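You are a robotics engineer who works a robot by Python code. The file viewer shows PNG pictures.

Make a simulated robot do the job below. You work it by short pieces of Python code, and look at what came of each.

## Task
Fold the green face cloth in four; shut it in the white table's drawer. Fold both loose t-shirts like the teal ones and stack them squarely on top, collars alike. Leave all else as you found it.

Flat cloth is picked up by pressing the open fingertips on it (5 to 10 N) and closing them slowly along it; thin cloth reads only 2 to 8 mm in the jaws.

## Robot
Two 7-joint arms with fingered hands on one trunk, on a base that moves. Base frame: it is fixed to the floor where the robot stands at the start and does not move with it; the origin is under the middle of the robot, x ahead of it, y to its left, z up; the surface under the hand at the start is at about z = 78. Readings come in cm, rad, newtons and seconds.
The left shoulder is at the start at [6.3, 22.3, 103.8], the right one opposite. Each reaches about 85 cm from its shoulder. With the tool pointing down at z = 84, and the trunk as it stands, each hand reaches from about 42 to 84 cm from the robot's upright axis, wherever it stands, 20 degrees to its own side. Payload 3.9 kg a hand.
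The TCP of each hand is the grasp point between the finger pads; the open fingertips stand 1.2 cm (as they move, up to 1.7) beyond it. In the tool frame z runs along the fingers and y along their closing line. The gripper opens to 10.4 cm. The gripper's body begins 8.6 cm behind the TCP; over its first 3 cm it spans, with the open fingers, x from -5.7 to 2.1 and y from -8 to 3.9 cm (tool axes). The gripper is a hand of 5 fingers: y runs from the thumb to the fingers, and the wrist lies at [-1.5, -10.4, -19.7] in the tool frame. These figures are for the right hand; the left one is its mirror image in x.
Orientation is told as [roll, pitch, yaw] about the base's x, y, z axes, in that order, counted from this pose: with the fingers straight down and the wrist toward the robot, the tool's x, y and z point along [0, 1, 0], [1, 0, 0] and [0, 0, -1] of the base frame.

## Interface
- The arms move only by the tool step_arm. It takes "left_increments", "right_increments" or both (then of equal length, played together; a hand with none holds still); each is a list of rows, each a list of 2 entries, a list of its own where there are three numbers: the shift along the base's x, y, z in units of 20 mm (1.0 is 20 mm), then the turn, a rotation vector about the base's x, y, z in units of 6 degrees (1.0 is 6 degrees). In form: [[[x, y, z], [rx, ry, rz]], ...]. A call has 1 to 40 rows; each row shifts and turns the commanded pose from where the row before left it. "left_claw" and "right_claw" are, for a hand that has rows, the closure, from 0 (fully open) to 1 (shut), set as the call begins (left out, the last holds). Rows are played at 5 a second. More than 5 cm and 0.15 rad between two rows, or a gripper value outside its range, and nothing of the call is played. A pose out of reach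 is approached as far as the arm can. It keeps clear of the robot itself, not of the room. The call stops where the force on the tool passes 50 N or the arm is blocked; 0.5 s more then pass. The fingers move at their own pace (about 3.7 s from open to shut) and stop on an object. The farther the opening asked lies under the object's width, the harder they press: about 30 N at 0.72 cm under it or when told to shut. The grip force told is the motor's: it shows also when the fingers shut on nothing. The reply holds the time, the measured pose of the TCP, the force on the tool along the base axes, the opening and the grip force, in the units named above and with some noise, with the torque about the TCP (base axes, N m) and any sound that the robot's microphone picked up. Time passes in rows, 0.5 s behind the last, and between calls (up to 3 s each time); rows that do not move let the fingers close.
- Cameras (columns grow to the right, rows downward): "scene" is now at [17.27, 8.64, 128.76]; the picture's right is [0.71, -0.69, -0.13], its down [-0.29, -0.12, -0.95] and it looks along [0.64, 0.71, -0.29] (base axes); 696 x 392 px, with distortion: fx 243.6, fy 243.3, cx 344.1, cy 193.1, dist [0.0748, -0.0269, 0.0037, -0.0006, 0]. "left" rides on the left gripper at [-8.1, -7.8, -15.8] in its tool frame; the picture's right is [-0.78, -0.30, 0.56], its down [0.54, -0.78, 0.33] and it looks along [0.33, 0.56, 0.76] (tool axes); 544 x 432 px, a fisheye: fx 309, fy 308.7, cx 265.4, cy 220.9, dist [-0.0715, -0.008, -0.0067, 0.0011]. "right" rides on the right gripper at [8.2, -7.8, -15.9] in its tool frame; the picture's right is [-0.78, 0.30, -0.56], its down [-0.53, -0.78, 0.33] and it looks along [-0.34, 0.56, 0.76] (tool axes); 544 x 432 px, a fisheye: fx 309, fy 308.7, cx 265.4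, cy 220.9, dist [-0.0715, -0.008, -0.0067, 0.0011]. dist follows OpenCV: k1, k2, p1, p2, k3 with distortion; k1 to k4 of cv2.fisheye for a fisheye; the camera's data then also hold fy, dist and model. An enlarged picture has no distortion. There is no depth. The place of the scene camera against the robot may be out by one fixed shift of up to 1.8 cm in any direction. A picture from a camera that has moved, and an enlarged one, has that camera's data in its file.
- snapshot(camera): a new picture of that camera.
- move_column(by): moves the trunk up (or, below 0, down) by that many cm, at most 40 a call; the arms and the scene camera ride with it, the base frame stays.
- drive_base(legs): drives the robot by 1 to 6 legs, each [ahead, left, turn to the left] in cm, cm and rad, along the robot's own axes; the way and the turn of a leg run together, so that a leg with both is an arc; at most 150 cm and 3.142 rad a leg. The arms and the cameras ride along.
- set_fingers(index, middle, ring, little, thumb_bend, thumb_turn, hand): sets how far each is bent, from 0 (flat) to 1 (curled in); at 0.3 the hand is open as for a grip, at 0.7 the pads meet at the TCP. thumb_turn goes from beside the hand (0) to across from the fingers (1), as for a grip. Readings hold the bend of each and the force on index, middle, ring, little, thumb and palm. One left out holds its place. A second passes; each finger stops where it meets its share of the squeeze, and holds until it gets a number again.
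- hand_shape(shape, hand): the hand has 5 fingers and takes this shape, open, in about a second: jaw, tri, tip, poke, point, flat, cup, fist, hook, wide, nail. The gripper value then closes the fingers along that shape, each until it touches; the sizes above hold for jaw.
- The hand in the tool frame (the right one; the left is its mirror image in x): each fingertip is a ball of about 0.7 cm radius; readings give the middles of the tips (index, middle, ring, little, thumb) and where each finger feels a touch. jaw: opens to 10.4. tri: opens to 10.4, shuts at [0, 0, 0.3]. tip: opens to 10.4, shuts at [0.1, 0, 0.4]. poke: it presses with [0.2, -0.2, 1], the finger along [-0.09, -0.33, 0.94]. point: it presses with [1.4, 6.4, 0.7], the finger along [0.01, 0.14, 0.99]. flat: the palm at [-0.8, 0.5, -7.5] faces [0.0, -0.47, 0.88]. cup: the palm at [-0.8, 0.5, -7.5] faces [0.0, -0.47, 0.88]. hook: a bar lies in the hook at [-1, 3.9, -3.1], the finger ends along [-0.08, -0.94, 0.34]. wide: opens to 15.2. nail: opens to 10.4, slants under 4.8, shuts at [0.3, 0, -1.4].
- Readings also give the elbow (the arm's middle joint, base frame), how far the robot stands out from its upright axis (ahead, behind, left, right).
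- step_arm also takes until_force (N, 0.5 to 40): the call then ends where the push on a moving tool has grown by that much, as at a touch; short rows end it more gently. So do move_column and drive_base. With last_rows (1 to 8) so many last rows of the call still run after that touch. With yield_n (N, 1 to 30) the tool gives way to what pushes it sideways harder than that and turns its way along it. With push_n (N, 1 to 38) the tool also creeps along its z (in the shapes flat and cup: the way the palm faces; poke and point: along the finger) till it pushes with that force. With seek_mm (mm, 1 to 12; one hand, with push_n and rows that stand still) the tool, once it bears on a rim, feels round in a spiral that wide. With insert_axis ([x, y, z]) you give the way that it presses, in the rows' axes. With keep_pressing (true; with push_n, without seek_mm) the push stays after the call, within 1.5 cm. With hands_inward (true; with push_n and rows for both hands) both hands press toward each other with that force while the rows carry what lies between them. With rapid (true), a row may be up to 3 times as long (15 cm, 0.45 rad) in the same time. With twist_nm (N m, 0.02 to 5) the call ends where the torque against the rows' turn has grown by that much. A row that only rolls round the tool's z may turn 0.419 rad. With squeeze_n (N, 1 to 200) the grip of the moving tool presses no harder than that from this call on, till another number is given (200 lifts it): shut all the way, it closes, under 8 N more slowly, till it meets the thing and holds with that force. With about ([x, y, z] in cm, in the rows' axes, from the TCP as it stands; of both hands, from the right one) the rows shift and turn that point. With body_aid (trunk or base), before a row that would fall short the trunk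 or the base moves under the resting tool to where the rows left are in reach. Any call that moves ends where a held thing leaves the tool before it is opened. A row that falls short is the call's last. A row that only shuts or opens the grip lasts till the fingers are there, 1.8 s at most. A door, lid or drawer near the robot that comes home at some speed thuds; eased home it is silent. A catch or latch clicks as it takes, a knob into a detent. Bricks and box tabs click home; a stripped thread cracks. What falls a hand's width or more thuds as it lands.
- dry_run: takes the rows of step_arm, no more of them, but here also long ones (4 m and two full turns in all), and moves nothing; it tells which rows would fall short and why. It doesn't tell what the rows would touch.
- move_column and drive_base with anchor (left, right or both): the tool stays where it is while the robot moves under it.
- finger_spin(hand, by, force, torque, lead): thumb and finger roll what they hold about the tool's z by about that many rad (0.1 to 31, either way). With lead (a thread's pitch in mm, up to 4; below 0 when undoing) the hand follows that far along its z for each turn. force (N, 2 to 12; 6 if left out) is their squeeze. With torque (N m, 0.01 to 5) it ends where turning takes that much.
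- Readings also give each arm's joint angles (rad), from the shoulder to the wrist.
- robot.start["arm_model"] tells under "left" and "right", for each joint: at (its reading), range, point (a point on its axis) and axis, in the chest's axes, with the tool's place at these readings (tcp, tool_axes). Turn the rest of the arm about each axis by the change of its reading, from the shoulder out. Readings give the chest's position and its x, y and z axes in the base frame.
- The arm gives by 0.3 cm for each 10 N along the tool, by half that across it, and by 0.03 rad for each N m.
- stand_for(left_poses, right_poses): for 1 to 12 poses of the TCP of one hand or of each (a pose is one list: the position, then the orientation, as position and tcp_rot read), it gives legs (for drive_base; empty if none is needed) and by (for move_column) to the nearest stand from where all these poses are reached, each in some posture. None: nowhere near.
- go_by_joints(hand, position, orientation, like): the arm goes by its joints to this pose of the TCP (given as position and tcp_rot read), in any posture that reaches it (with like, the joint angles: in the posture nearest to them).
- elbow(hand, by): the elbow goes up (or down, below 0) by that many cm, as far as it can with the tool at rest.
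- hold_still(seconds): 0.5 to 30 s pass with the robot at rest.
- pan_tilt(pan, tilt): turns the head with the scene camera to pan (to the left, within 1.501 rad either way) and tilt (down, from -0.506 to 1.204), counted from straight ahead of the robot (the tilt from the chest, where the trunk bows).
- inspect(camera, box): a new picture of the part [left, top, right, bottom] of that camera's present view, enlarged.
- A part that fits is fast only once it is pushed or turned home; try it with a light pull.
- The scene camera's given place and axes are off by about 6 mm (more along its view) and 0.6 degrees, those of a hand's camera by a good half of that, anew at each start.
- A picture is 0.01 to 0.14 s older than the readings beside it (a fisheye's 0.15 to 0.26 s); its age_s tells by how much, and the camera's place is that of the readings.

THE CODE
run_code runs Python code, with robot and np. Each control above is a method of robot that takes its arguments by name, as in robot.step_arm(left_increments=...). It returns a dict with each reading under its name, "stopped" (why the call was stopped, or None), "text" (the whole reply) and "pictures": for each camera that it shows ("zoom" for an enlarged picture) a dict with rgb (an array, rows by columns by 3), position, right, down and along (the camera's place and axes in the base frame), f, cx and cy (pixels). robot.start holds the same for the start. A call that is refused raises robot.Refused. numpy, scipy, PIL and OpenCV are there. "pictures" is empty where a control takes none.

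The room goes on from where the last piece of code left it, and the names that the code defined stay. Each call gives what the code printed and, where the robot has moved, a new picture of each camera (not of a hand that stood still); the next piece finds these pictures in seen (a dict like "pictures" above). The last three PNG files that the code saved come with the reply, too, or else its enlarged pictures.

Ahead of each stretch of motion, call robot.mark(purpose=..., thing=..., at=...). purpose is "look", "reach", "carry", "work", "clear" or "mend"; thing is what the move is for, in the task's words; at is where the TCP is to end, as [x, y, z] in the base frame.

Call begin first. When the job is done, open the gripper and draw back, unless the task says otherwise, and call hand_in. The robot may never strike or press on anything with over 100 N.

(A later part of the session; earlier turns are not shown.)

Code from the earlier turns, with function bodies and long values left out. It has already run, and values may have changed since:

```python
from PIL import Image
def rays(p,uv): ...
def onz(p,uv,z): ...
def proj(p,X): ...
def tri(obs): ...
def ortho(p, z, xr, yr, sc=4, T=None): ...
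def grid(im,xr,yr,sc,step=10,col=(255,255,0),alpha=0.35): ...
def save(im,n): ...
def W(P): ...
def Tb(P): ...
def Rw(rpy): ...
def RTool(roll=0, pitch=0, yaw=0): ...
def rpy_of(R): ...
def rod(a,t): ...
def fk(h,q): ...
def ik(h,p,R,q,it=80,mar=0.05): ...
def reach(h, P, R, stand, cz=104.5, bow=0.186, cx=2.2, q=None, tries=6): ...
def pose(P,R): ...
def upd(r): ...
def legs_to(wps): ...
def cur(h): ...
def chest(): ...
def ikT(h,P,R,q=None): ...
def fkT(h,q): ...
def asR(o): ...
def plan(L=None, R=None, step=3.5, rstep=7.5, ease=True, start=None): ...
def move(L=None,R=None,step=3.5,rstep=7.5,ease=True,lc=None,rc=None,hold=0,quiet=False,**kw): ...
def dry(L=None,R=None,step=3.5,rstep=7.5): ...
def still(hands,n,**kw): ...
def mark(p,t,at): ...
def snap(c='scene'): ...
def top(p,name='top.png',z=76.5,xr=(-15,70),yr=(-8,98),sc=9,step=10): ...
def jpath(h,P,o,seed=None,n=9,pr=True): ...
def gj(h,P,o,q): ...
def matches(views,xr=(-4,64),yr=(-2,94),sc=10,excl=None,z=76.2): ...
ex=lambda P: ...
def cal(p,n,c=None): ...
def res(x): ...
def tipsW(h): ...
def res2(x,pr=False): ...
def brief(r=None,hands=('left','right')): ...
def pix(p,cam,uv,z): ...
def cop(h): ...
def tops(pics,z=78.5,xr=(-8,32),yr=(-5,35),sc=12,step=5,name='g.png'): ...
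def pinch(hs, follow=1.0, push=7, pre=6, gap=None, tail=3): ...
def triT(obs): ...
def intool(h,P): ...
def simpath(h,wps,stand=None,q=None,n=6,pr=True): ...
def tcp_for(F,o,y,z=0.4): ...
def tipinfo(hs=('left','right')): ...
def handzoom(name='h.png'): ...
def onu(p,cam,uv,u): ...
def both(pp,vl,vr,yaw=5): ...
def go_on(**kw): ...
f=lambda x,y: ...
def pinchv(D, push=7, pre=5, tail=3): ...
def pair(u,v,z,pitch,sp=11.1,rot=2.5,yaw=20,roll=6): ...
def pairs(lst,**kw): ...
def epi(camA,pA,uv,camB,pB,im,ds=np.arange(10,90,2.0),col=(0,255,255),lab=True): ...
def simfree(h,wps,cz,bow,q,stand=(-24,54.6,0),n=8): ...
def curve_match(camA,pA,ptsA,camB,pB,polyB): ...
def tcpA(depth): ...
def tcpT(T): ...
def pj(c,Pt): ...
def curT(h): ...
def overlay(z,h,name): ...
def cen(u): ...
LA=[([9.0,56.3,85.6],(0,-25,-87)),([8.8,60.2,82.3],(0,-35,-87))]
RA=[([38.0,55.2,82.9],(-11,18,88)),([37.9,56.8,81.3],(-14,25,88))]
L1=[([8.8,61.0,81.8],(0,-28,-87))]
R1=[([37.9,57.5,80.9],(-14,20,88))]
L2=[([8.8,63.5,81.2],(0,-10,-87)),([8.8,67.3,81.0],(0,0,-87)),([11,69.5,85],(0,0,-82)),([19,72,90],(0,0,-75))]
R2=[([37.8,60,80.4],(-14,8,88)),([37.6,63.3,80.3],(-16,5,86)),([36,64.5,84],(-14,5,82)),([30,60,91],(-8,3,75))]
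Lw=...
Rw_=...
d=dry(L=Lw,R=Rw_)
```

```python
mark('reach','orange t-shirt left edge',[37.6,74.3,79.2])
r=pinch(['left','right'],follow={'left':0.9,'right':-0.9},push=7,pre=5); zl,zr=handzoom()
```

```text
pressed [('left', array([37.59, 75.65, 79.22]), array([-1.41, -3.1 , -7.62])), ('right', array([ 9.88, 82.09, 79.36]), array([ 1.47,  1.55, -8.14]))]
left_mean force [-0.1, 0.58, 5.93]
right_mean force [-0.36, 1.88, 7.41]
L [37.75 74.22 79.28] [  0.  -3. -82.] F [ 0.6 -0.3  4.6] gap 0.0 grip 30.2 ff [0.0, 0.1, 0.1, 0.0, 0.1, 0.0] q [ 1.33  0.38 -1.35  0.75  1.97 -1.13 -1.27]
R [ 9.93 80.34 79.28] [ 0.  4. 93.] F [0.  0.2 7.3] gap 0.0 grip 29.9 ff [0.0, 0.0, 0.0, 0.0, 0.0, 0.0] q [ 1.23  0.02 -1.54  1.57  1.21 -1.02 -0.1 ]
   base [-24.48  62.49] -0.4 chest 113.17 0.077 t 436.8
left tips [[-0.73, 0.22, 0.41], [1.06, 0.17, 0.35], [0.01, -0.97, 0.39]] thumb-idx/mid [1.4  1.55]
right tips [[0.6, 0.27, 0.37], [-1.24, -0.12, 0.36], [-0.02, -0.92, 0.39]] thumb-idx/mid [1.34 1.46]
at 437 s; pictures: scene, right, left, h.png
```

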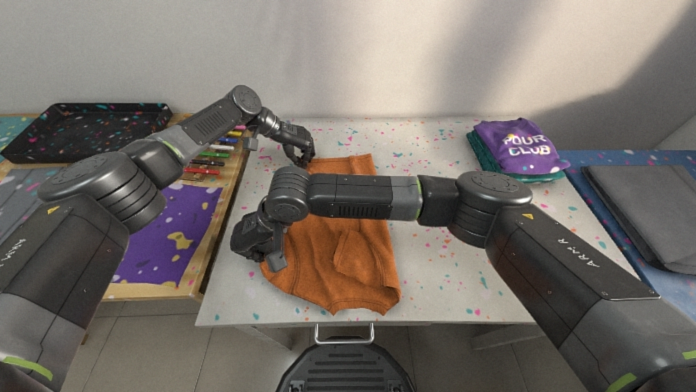

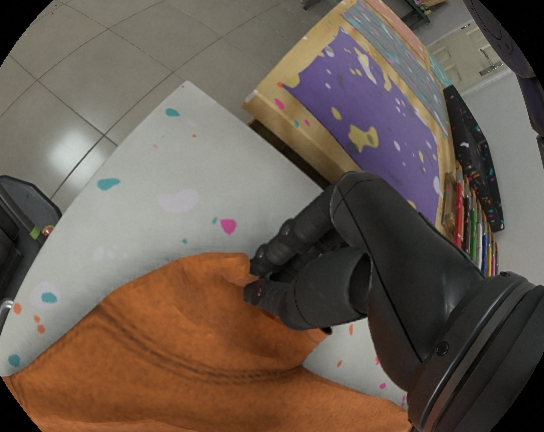

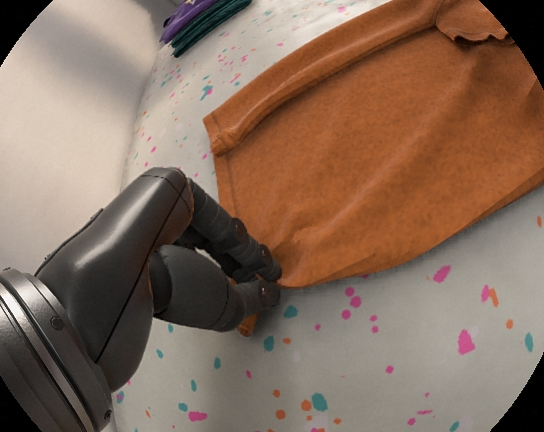

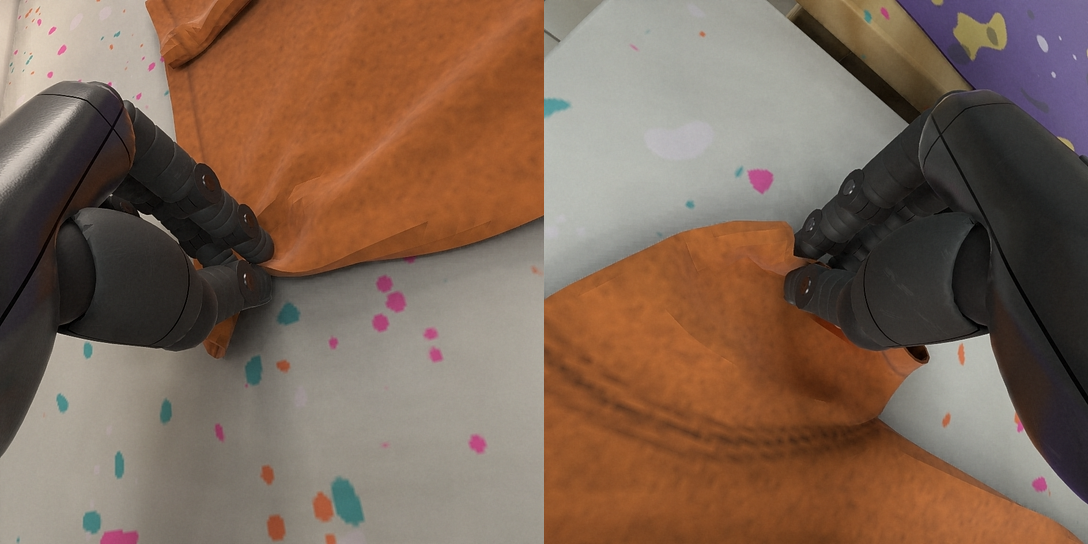

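```python
LA=[([37.7,73.4,82.0],(3,3,-82)),([37.8,70.8,83.4],(7,11,-82))]
RA=[([9.9,78.3,83.6],(0,-3,93)),([10.1,69.8,87.0],(0,-15,93))]
d=dry(L=LA,R=RA,step=1.8)
if 'every row' in d['text']:
    mark('work','orange t-shirt left side fold',[38,67.7,81.3])
    r=move(L=LA,R=RA,step=1.8); tipinfo(); zl,zr=handzoom()
```

```text
9 rows: every row is in reach
left fingertips at the last pose, as now bent (base frame): [[114.9, 104.2, 82.5], [116.5, 104.8, 82.8], [118.0, 105.4, 83.3], [119.4, 105.4, 84.6], [115.2, 105.6, 82.9]]
right fingertips at the last pose, as now bent (base frame): [[87.9, 97.9, 86.3], [89.7, 98.0, 86.3], [91.4, 98.3, 86.6], [92.8, 98.6, 87.9], [88.8, 96.8, 86.0]]
L [37.75 70.92 82.97] [  7.  11. -82.] F [ 0.   0.1 -0.3] gap 0.0 grip 30.1 ff [0.0, 0.0, 0.0, 0.0, 0.1, 0.0] q [ 1.47  0.34 -1.5   0.95  1.71 -1.1  -0.94]
R [10.1  69.76 86.68] [  0. -15.  93.] F [ 0.2  0.1 -0.3] gap 0.0 grip 29.8 ff [0.0, 0.0, 0.1, 0.1, 0.1, 0.0] q [ 1.15  0.5  -1.32  1.98  1.42 -0.85 -0.32]
   base [-24.48  62.49] -0.4 chest 113.17 0.078 t 440.1
left tips [[-0.73, 0.22, 0.41], [1.06, 0.17, 0.35], [0.01, -0.97, 0.39]] thumb-idx/mid [1.4  1.55]
right tips [[0.66, 0.42, 0.49], [-1.01, -0.07, 0.41], [0.11, -0.9, 0.24]] thumb-idx/mid [1.45 1.4 ]
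at 440 s; pictures: scene, right, left, h.png
```

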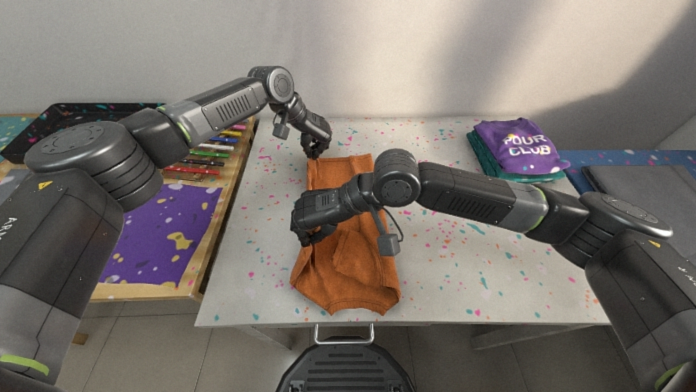

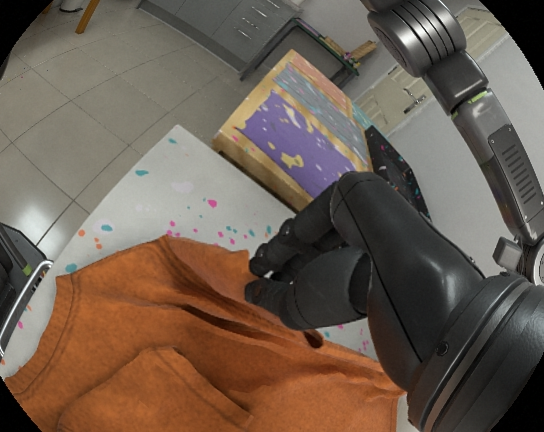

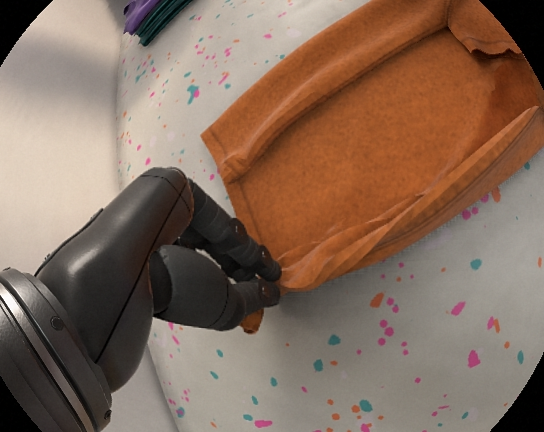

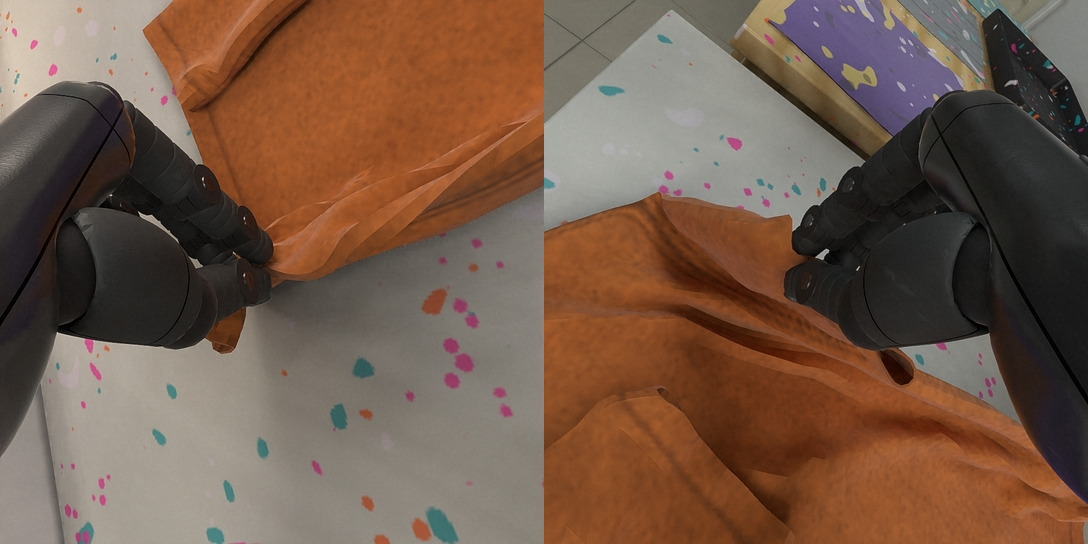

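```python
LA=[([37.9,68.8,82.8],(11,18,-82)),([38.0,67.4,81.3],(14,25,-82))]
RA=[([10.3,64.4,85.8],(0,-25,93)),([10.4,60.6,82.9],(0,-35,93))]
d=dry(L=LA,R=RA,step=1.6,rstep=4)
if 'every row' in d['text']:
    r=move(L=LA,R=RA,step=1.6,rstep=4); tipinfo(); zl,zr=handzoom()
    ps=snap('scene'); pl=snap('left'); pr=snap('right')
    tops([('scene',ps),('left',pl),('right',pr)],z=79.0,xr=(-8,48),yr=(42,82),sc=11,step=5)
```

```text
8 rows: every row is in reach
left fingertips at the last pose, as now bent (base frame): [[115.9, 101.0, 80.8], [117.5, 101.5, 81.2], [119.0, 101.8, 82.0], [120.4, 101.4, 83.2], [116.2, 102.2, 81.4]]
right fingertips at the last pose, as now bent (base frame): [[90.0, 89.1, 82.7], [91.9, 89.2, 82.5], [93.6, 89.4, 82.9], [95.2, 89.3, 84.0], [90.9, 88.1, 82.1]]
L [37.96 67.29 81.39] [ 14.  25. -82.] F [-0.3  0.2 -0.1] gap 0.0 grip 29.4 ff [0.0, 0.1, 0.0, 0.0, 0.0, 0.1] q [ 1.53  0.15 -1.68  0.91  1.53 -1.11 -0.78]
R [10.39 60.59 82.89] [ -0. -35.  93.] F [ 0.2  0.3 -0.7] gap 0.0 grip 30.0 ff [0.0, 0.0, 0.0, 0.1, 0.0, 0.0] q [ 0.73  0.81 -1.06  1.93  2.04 -0.73 -1.21]
   base [-24.48  62.49] -0.4 chest 113.06 0.079 t 442.8
left tips [[-0.69, 0.29, 0.4], [1.06, 0.17, 0.35], [0.01, -0.97, 0.39]] thumb-idx/mid [1.44 1.55]
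right tips [[0.66, 0.42, 0.49], [-1.04, 0.08, 0.53], [0.11, -0.9, 0.24]] thumb-idx/mid [1.45 1.54]
at 443 s; pictures: scene, right, left, h.png, g.png
```

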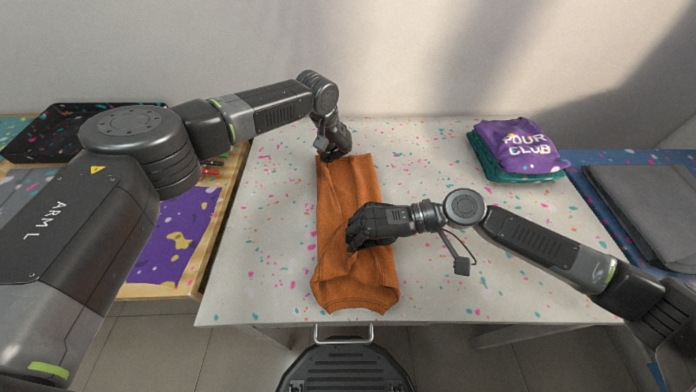

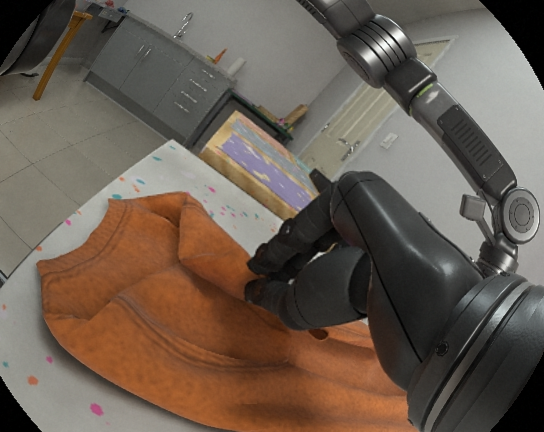

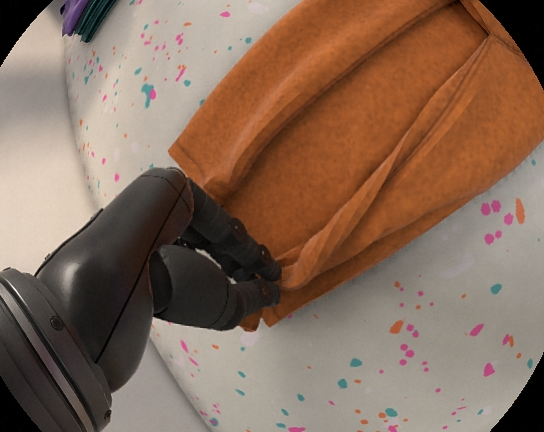

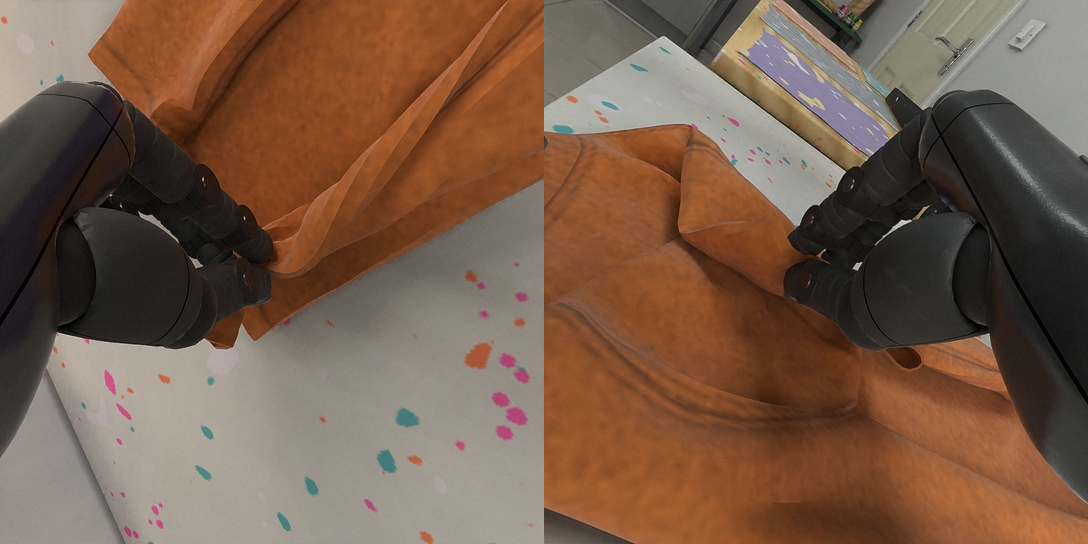

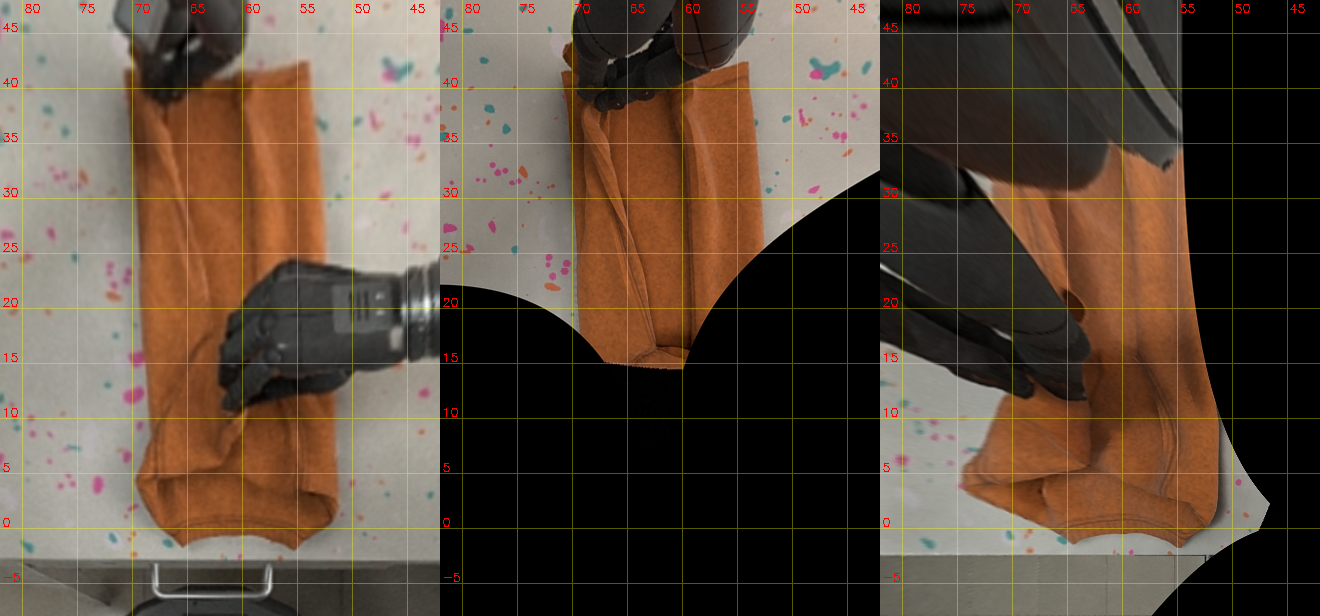

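```python
L1=[([38.0,66.7,80.9],(14,20,-82))]; R1=[([10.4,59.8,82.5],(0,-28,93))]
L2=[([38.1,64.2,80.4],(14,8,-82)),([38.3,61.2,80.3],(16,5,-81)),([38.5,61.5,84],(12,5,-72)),([39,68,88],(3,5,-45))]
R2=[([10.4,57.3,82.0],(0,-10,93)),([10.4,53.7,81.7],(0,0,93)),([13,51,86],(0,2,84)),([26,50,90],(0,4,58))]
d=dry(L=L1+L2,R=R1+R2,step=2,rstep=6)
if 'every row' in d['text']:
    mark('work','orange t-shirt left side fold',[38.3,61.2,80.3])
    r=go_on(L=L1,R=R1,step=0.4,rstep=3,lc=0.8,rc=0.8,quiet=True)
    r=go_on(L=L2,R=R2,step=2,rstep=6)
    ps=snap('scene'); pl=snap('left'); pr=snap('right')
    tops([('scene',ps),('left',pl),('right',pr)],z=79.0,xr=(-8,48),yr=(42,82),sc=11,step=5)
```

```text
17 rows: every row is in reach
left fingertips at the last pose, as now bent (base frame): [[117.2, 101.3, 87.5], [118.0, 102.9, 87.6], [118.8, 104.3, 88.1], [119.8, 105.3, 89.4], [116.5, 102.6, 87.7]]
right fingertips at the last pose, as now bent (base frame): [[107.8, 82.2, 89.4], [109.3, 81.4, 89.5], [111.0, 80.7, 90.0], [112.5, 80.4, 91.1], [108.0, 80.8, 89.7]]
L [39.05 68.09 87.98] [  3.   5. -45.] F [ 0.3 -0.1 -0.1] gap 2.14 grip 0.0 ff [0.0, 0.0, 0.1, 0.0, 0.0, 0.1] q [ 1.59  0.38 -1.6   1.15  1.49 -0.94  0.  ]
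R [26.07 50.07 90.01] [-0.  4. 58.] F [0.3 1.  0.1] gap 2.27 grip 0.0 ff [0.0, 0.1, 0.0, 0.0, 0.0, 0.0] q [ 1.36  0.74 -1.25  1.74  1.43 -1.15 -0.1 ]
   base [-24.48  62.49] -0.4 chest 113.21 0.078 t 447.9
at 448 s; pictures: scene, right, left, g.png
```

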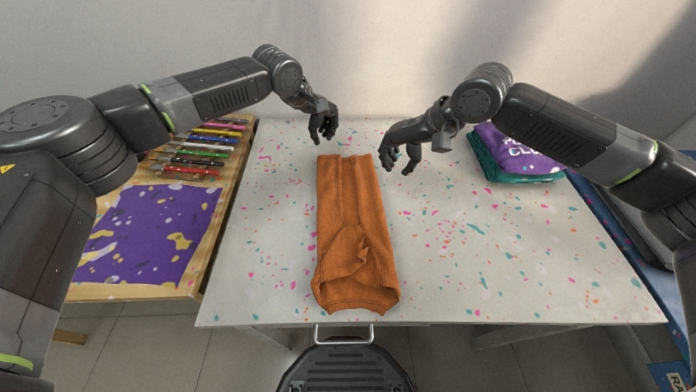

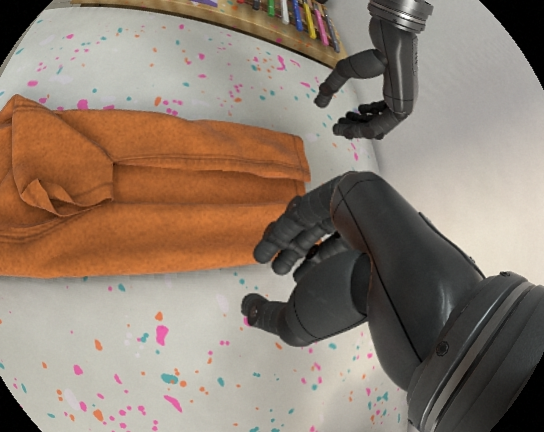

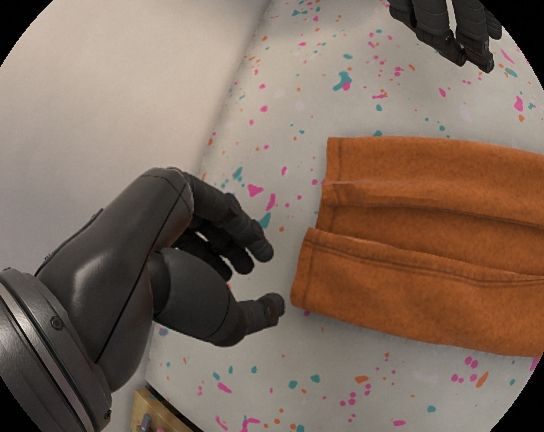

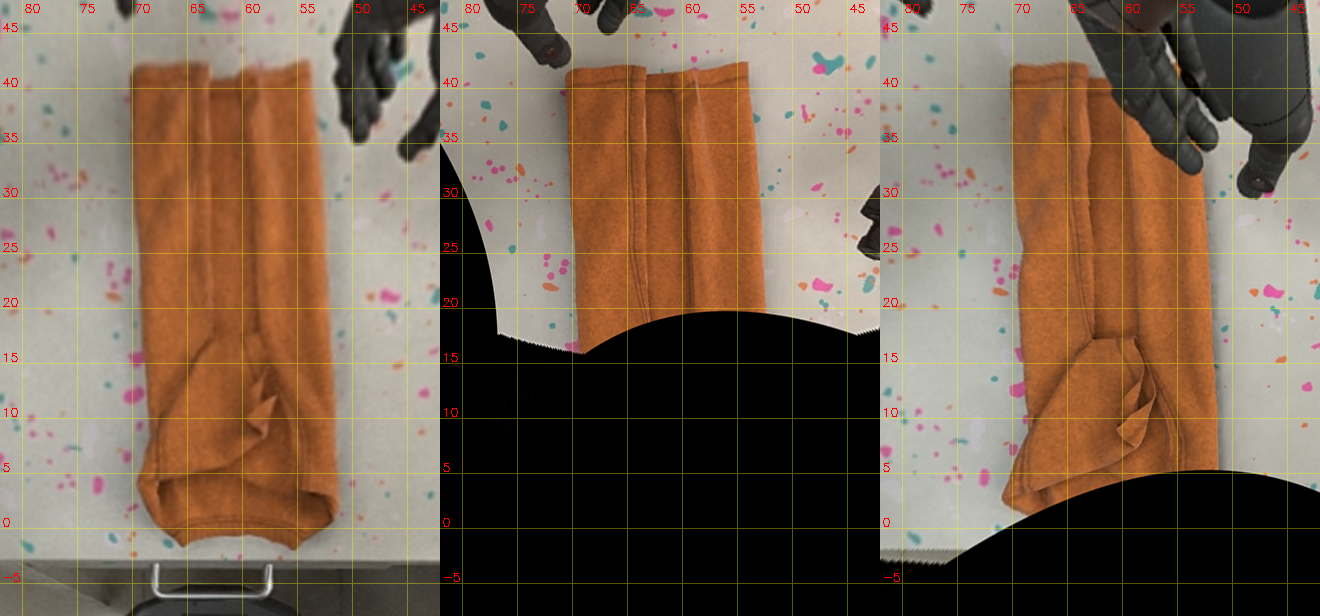

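```python
zs=robot.inspect(camera='scene',box=[290,210,430,320])['pictures']['zoom']
Image.fromarray(zs['rgb']).resize((1392,780),Image.LANCZOS).save('zs.png')
zr=robot.inspect(camera='right',box=[0,80,180,280])['pictures']['zoom']
Image.fromarray(zr['rgb']).resize((1088,1088),Image.LANCZOS).save('zr.png')
```

```text
at 448 s; pictures: zs.png, zr.png
```

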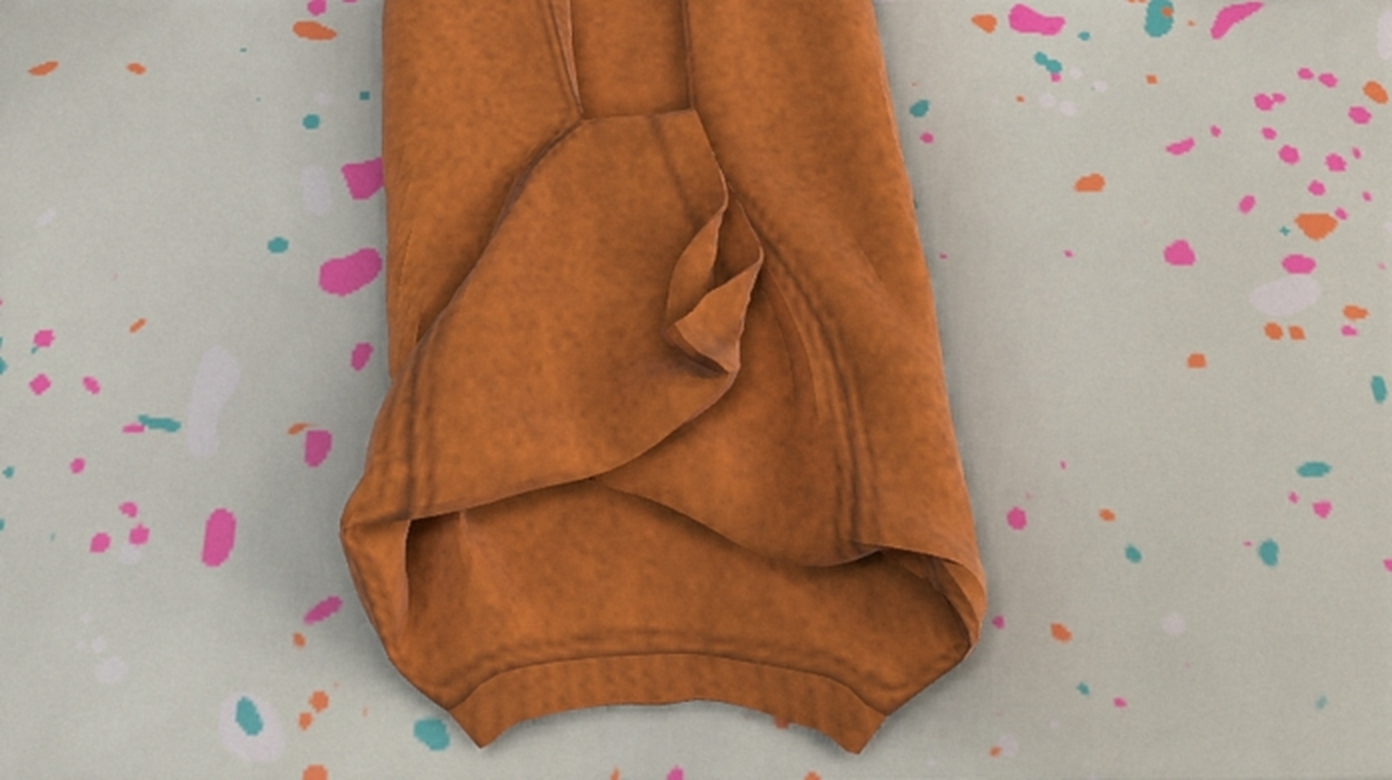

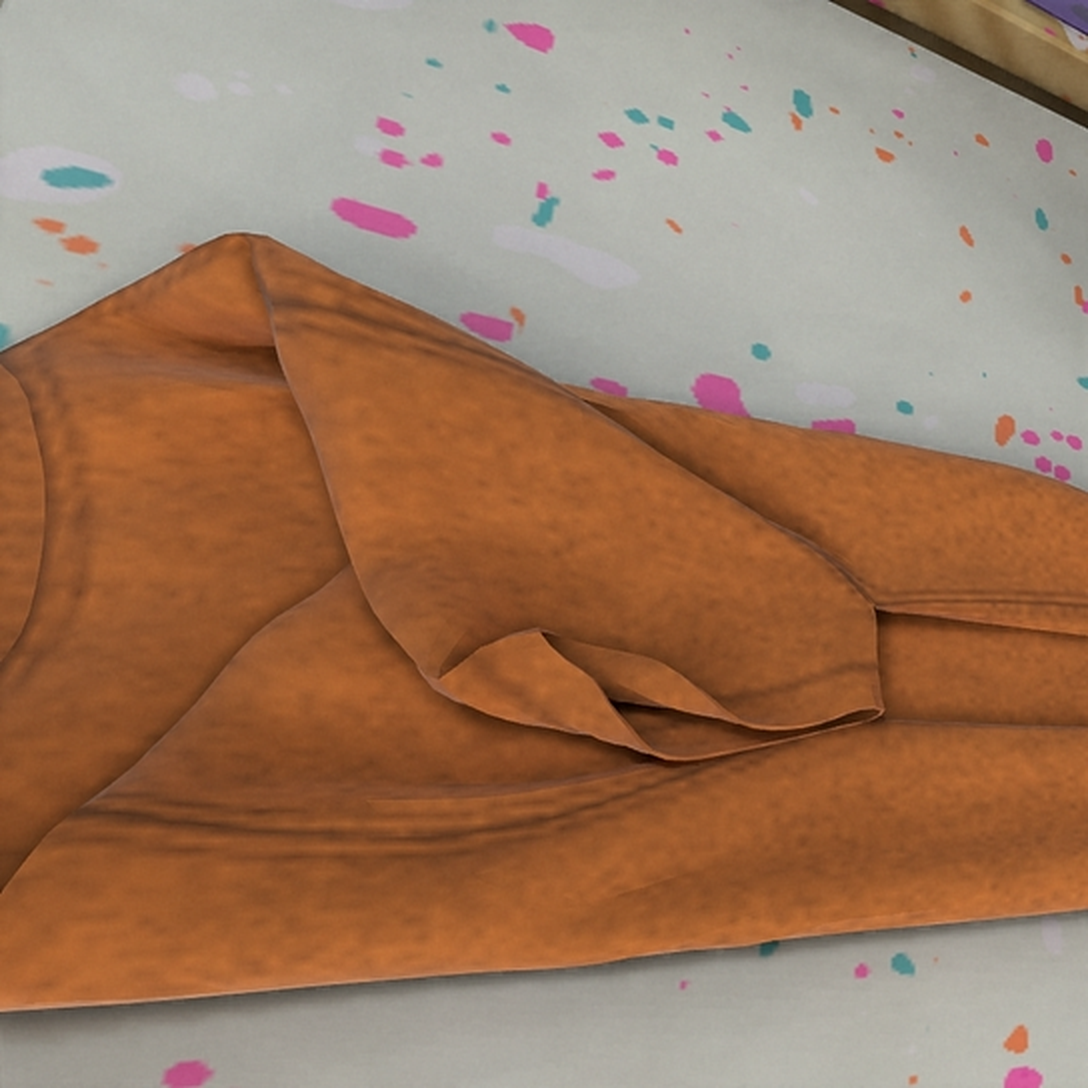

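```python
print(triT([('scene',zs,(345/2,527/2)),('right',zr,(245/2,235/2))]))
print(triT([('scene',zs,(672/2,325/2)),('right',zr,(542/2,630/2))]))
print(triT([('scene',zs,(695/2,111/2)),('right',zr,(882/2,712/2))]))
print(triT([('scene',zs,(581/2,118/2)),('right',zr,(876/2,607/2))]))
print(triT([('scene',zs,(732/2,375/2)),('right',zr,(436/2,680/2))]))
print('hem L',triT([('left',pl,(291,303)),('right',pr,(301,136))]), pix(pl,'left',(291,303),78.8))
print('hem R',pix(pl,'left',(328,138),78.8), 'flap ends',pix(pl,'left',(308,229),79.2),pix(pl,'left',(322,186),79.2))
print('collar',pix(zs,'scene',(481/2,747/2),78.5),pix(zs,'scene',(859/2,753/2),78.5),pix(zs,'scene',(670/2,702/2),78.5))
```

```text
(array([ 3.5 , 69.18, 80.99]), array([0.9, 1.1]))
(array([ 9.51, 59.8 , 80.44]), array([1.4, 1.8]))
(array([17.44, 58.61, 79.37]), array([1.1, 1.2]))
(array([17.23, 62.39, 79.31]), array([0.5, 0.5]))
(array([ 7.84, 58.12, 80.66]), array([1.6, 2.1]))
hem L (array([41.7 , 70.34, 79.  ]), array([3.7, 2.5])) [[41.48 70.55 78.8 ]]
hem R [[42.5  54.09 78.8 ]] flap ends [[41.8  63.55 79.2 ]] [[41.58 59.32 79.2 ]]
collar [[-1.72 65.38 78.5 ]] [[-2.03 55.1  78.5 ]] [[-0.67 60.18 78.5 ]]
at 448 s; pictures: none, as the robot has not moved
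```

```python
Lw=[([40,68.2,85],(1,5,-37)),([40.4,67.8,82],(0,5,-33)),([40.4,67.8,79.9],(0,5,-33))]
Rw_=[([38,54.5,86.5],(0,5,44)),([41.1,56.8,82],(0,5,39)),([41.1,56.8,79.9],(0,5,39))]
d=dry(L=Lw,R=Rw_,step=3)
if 'every row' in d['text']:
    mark('reach','orange t-shirt hem',[40.7,62.3,79.9])
    r=move(L=Lw,R=Rw_,step=3,lc=0.6,rc=0.6); zl,zr=handzoom(); print(Tb(tipsW('left')),Tb(tipsW('right')))
```

```text
9 rows: every row is in reach
left fingertips at the last pose, as now bent (base frame): [[120.2, 100.9, 79.4], [120.8, 102.4, 79.4], [121.4, 103.9, 79.8], [122.2, 105.3, 81.0], [117.0, 102.7, 79.8]]
right fingertips at the last pose, as now bent (base frame): [[122.3, 93.1, 79.3], [123.7, 92.0, 79.3], [125.0, 91.0, 79.7], [126.3, 90.3, 80.9], [120.5, 89.9, 79.7]]
L [40.46 67.86 79.93] [  0.   5. -33.] F [-0.1  0.2  0. ] gap 4.09 grip 0.0 ff [0.0, 0.1, 0.1, 0.0, 0.1, 0.0] q [ 1.47  0.31 -1.66  1.02  1.38 -0.81  0.21]
R [41.05 56.73 79.9 ] [-0.  5. 39.] F [0.3 0.8 0. ] gap 4.16 grip 0.1 ff [0.0, 0.1, 0.1, 0.0, 0.0, 0.0] q [ 1.33  0.24 -1.32  0.9   1.25 -0.95 -0.06]
   base [-24.48  62.49] -0.4 chest 113.06 0.08 t 451.0
[[42.5  65.85 79.28]
 [43.4  67.31 79.28]
 [44.32 68.64 79.74]
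 [45.38 69.69 80.96]
 [38.08 69.4  79.9 ]] [[42.83 58.9  79.27]
 [43.93 57.57 79.23]
 [45.01 56.35 79.63]
 [46.08 55.45 80.86]
 [38.84 54.87 79.78]]
at 451 s; pictures: scene, right, left, h.png
```

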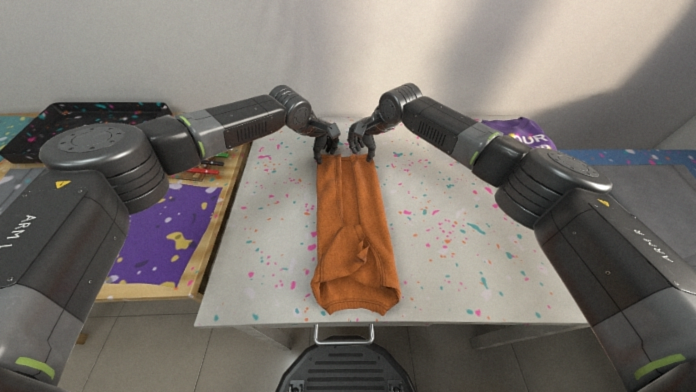

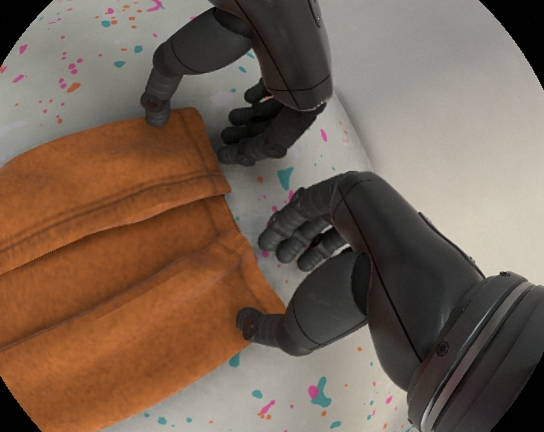

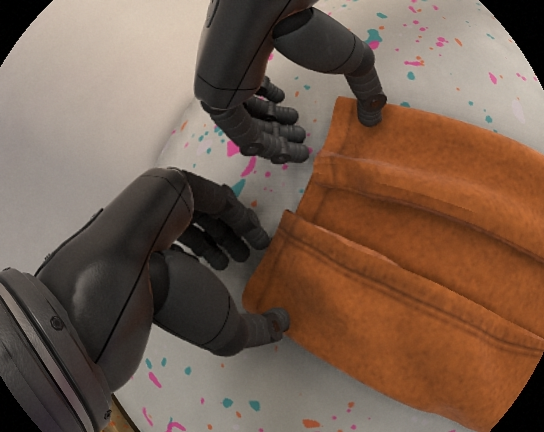

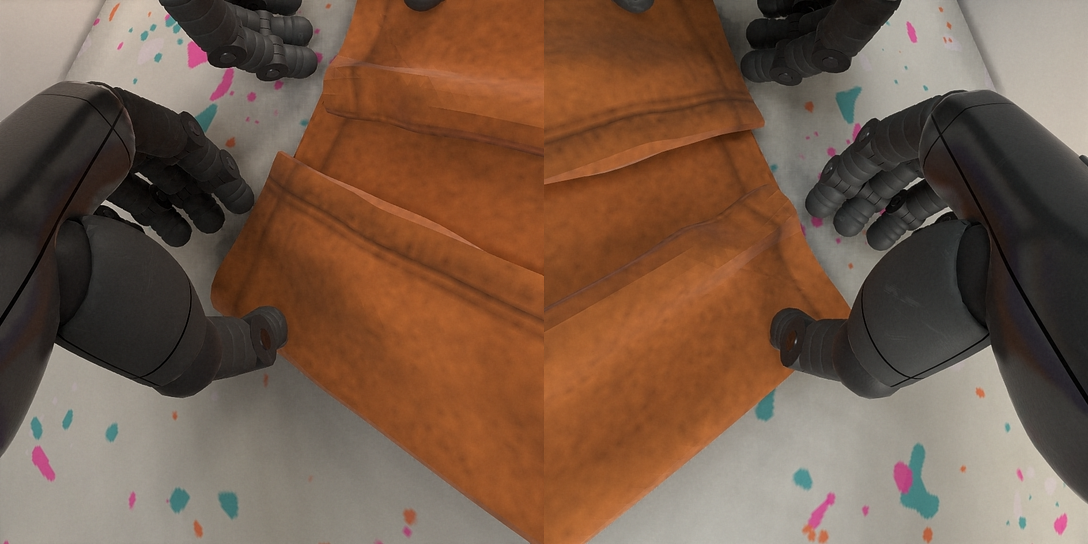

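```python
mark('reach','orange t-shirt hem',[39.3,62.3,79.3])
r=pinchv({'left':[-1.5,-0.1,0],'right':[-1.5,0.1,0]}); zl,zr=handzoom()
```

```text
pressed [('left', array([40.45, 67.8 , 79.31]), array([-0.87,  1.48, -8.03])), ('right', array([41.13, 56.66, 79.41]), array([ 0.42,  1.71, -8.56]))]
left_mean force [1.6, 0.3, 7.49]
right_mean force [1.14, 0.45, 7.76]
right_touch [None, [-0.83, 0.16, 1.43], None, None, None]
L [38.92 67.74 79.25] [  0.   5. -33.] F [1.2 0.4 7.8] gap 0.0 grip 30.3 ff [0.3, 0.1, 0.0, 0.1, 0.0, 0.1] q [ 1.46  0.34 -1.67  1.11  1.32 -0.8   0.29]
R [39.58 56.79 79.38] [ 0.  5. 39.] F [ 0.5 -0.4  8. ] gap 0.0 grip 30.0 ff [0.1, 3.0, 0.1, 0.0, 0.0, 0.1] q [ 1.31  0.27 -1.33  0.99  1.22 -0.95 -0.  ]
   base [-24.49  62.5 ] -0.4 chest 113.07 0.078 t 455.0
left tips [[-0.65, 0.66, 0.52], [1.25, 0.25, 0.41], [0.02, -0.74, 0.36]] thumb-idx/mid [1.56 1.58]
right tips [[0.59, 0.26, 0.42], [-1.19, 0.37, 0.57], [-0.24, -1.11, 0.41]] thumb-idx/mid [1.6  1.77]
at 455 s; pictures: scene, right, left, h.png
```

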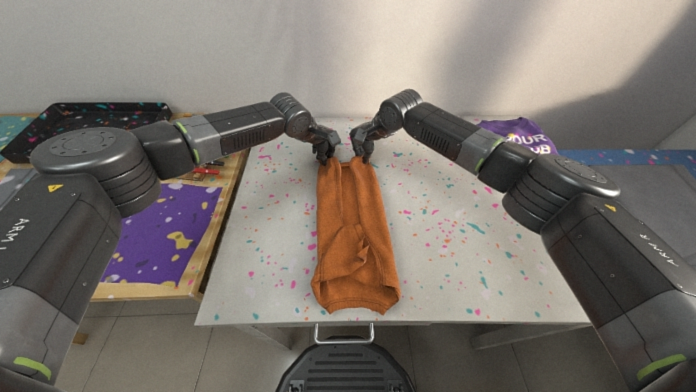

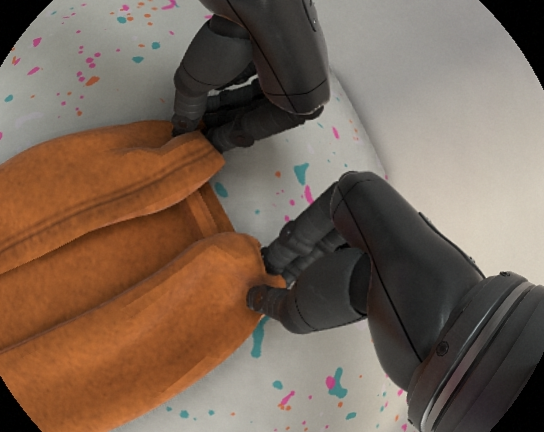

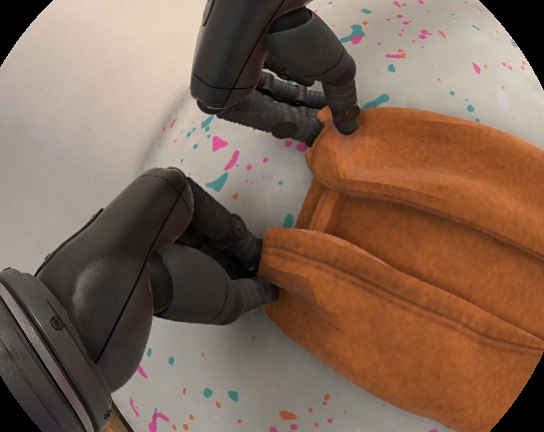

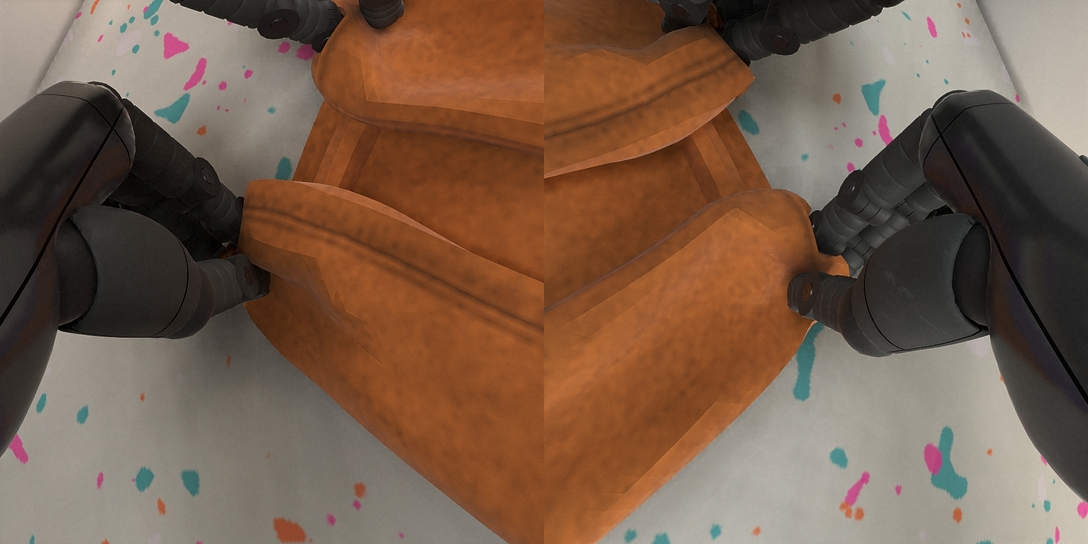

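```python
def hp(u,z,pitch,yaw,sp=11.0):
    c_=62.27+0.047*(u-39.25)
    return ([u-0.3,c_+sp/2,z],(0,pitch,-yaw+3)),([u+0.3,c_-sp/2,z],(0,pitch,yaw+3))
def hps(l):
    a=[hp(*x) for x in l]; return dict(L=[x[0] for x in a],R=[x[1] for x in a])
K=hps([(38.2,83.5,-2,36),(35.5,88,-9,35),(31.5,91,-15,34)])
d=dry(**K,step=2)
if 'every row' in d['text']:
    mark('work','orange t-shirt half fold',[5,60.7,83])
    r=move(**K,step=2); tipinfo(); zl,zr=handzoom()
```

```text
9 rows: every row is in reach
left fingertips at the last pose, as now bent (base frame): [[110.1, 98.8, 90.2], [110.4, 100.9, 90.2], [110.6, 102.3, 90.6], [111.0, 103.8, 91.8], [109.1, 99.9, 90.0]]
right fingertips at the last pose, as now bent (base frame): [[112.4, 89.8, 90.3], [113.8, 88.6, 90.2], [114.7, 87.2, 90.6], [115.8, 86.2, 91.8], [112.2, 88.2, 89.9]]
L [31.14 67.47 90.53] [ -0. -15. -31.] F [ 0.5 -0.2 -0.2] gap 0.0 grip 30.3 ff [0.0, 0.0, 0.1, 0.1, 0.0, 0.1] q [ 1.5   0.69 -1.57  1.86  0.76 -0.84  0.93]
R [31.76 56.38 90.67] [ -0. -15.  37.] F [-0.3  0.8 -0.5] gap 0.0 grip 30.4 ff [0.1, 0.0, 0.1, 0.0, 0.1, 0.0] q [ 1.25  0.66 -1.23  1.79  0.87 -0.9   0.52]
   base [-24.48  62.49] -0.4 chest 113.17 0.078 t 457.3
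left tips [[-0.72, 0.74, 0.4], [1.25, 0.25, 0.41], [0.01, -0.69, 0.46]] thumb-idx/mid [1.61 1.56]
right tips [[0.6, 0.23, 0.47], [-1.26, 0.4, 0.63], [-0.21, -1.1, 0.27]] thumb-idx/mid [1.57 1.87]
at 458 s; pictures: scene, right, left, h.png
```

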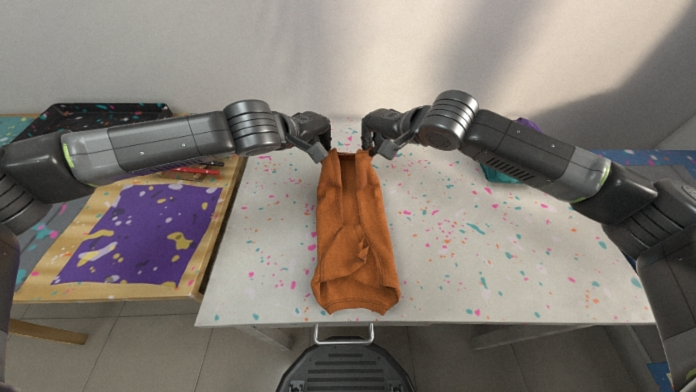

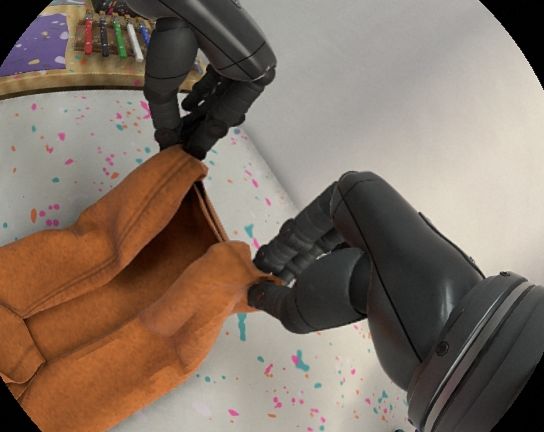

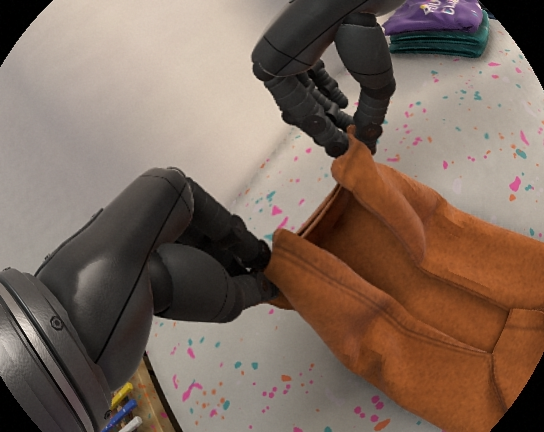

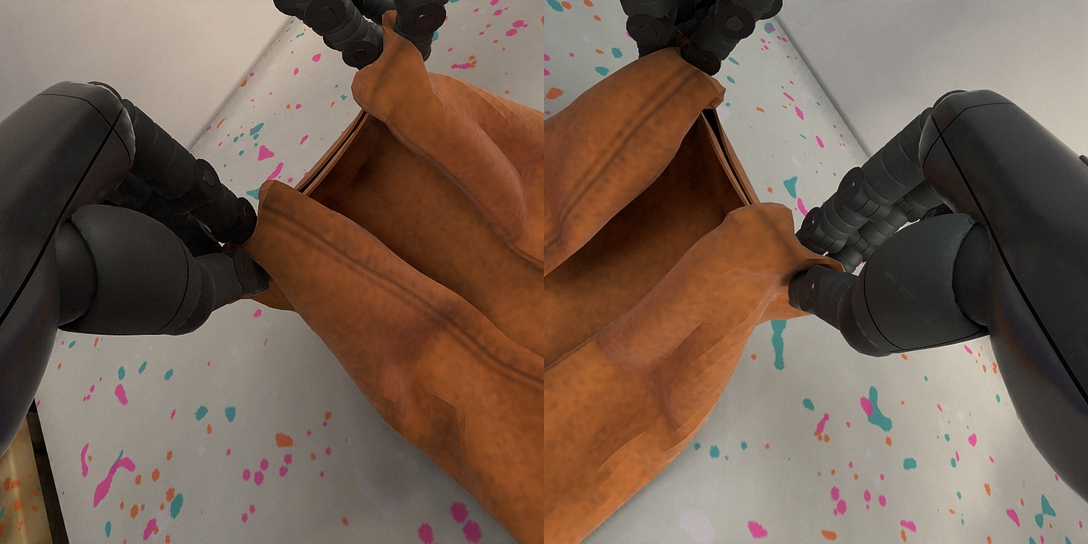

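```python
zs=robot.inspect(camera='scene',box=[290,120,410,240])['pictures']['zoom']
Image.fromarray(zs['rgb']).resize((1392,780),Image.LANCZOS).save('zs.png')
zl=robot.inspect(camera='left',box=[230,110,470,350])['pictures']['zoom']
Image.fromarray(zl['rgb']).resize((1088,1088),Image.LANCZOS).save('zl.png')
zr=robot.inspect(camera='right',box=[70,120,310,360])['pictures']['zoom']
Image.fromarray(zr['rgb']).resize((1088,1088),Image.LANCZOS).save('zr.png')
```

```text
at 458 s; pictures: zs.png, zl.png, zr.png
```

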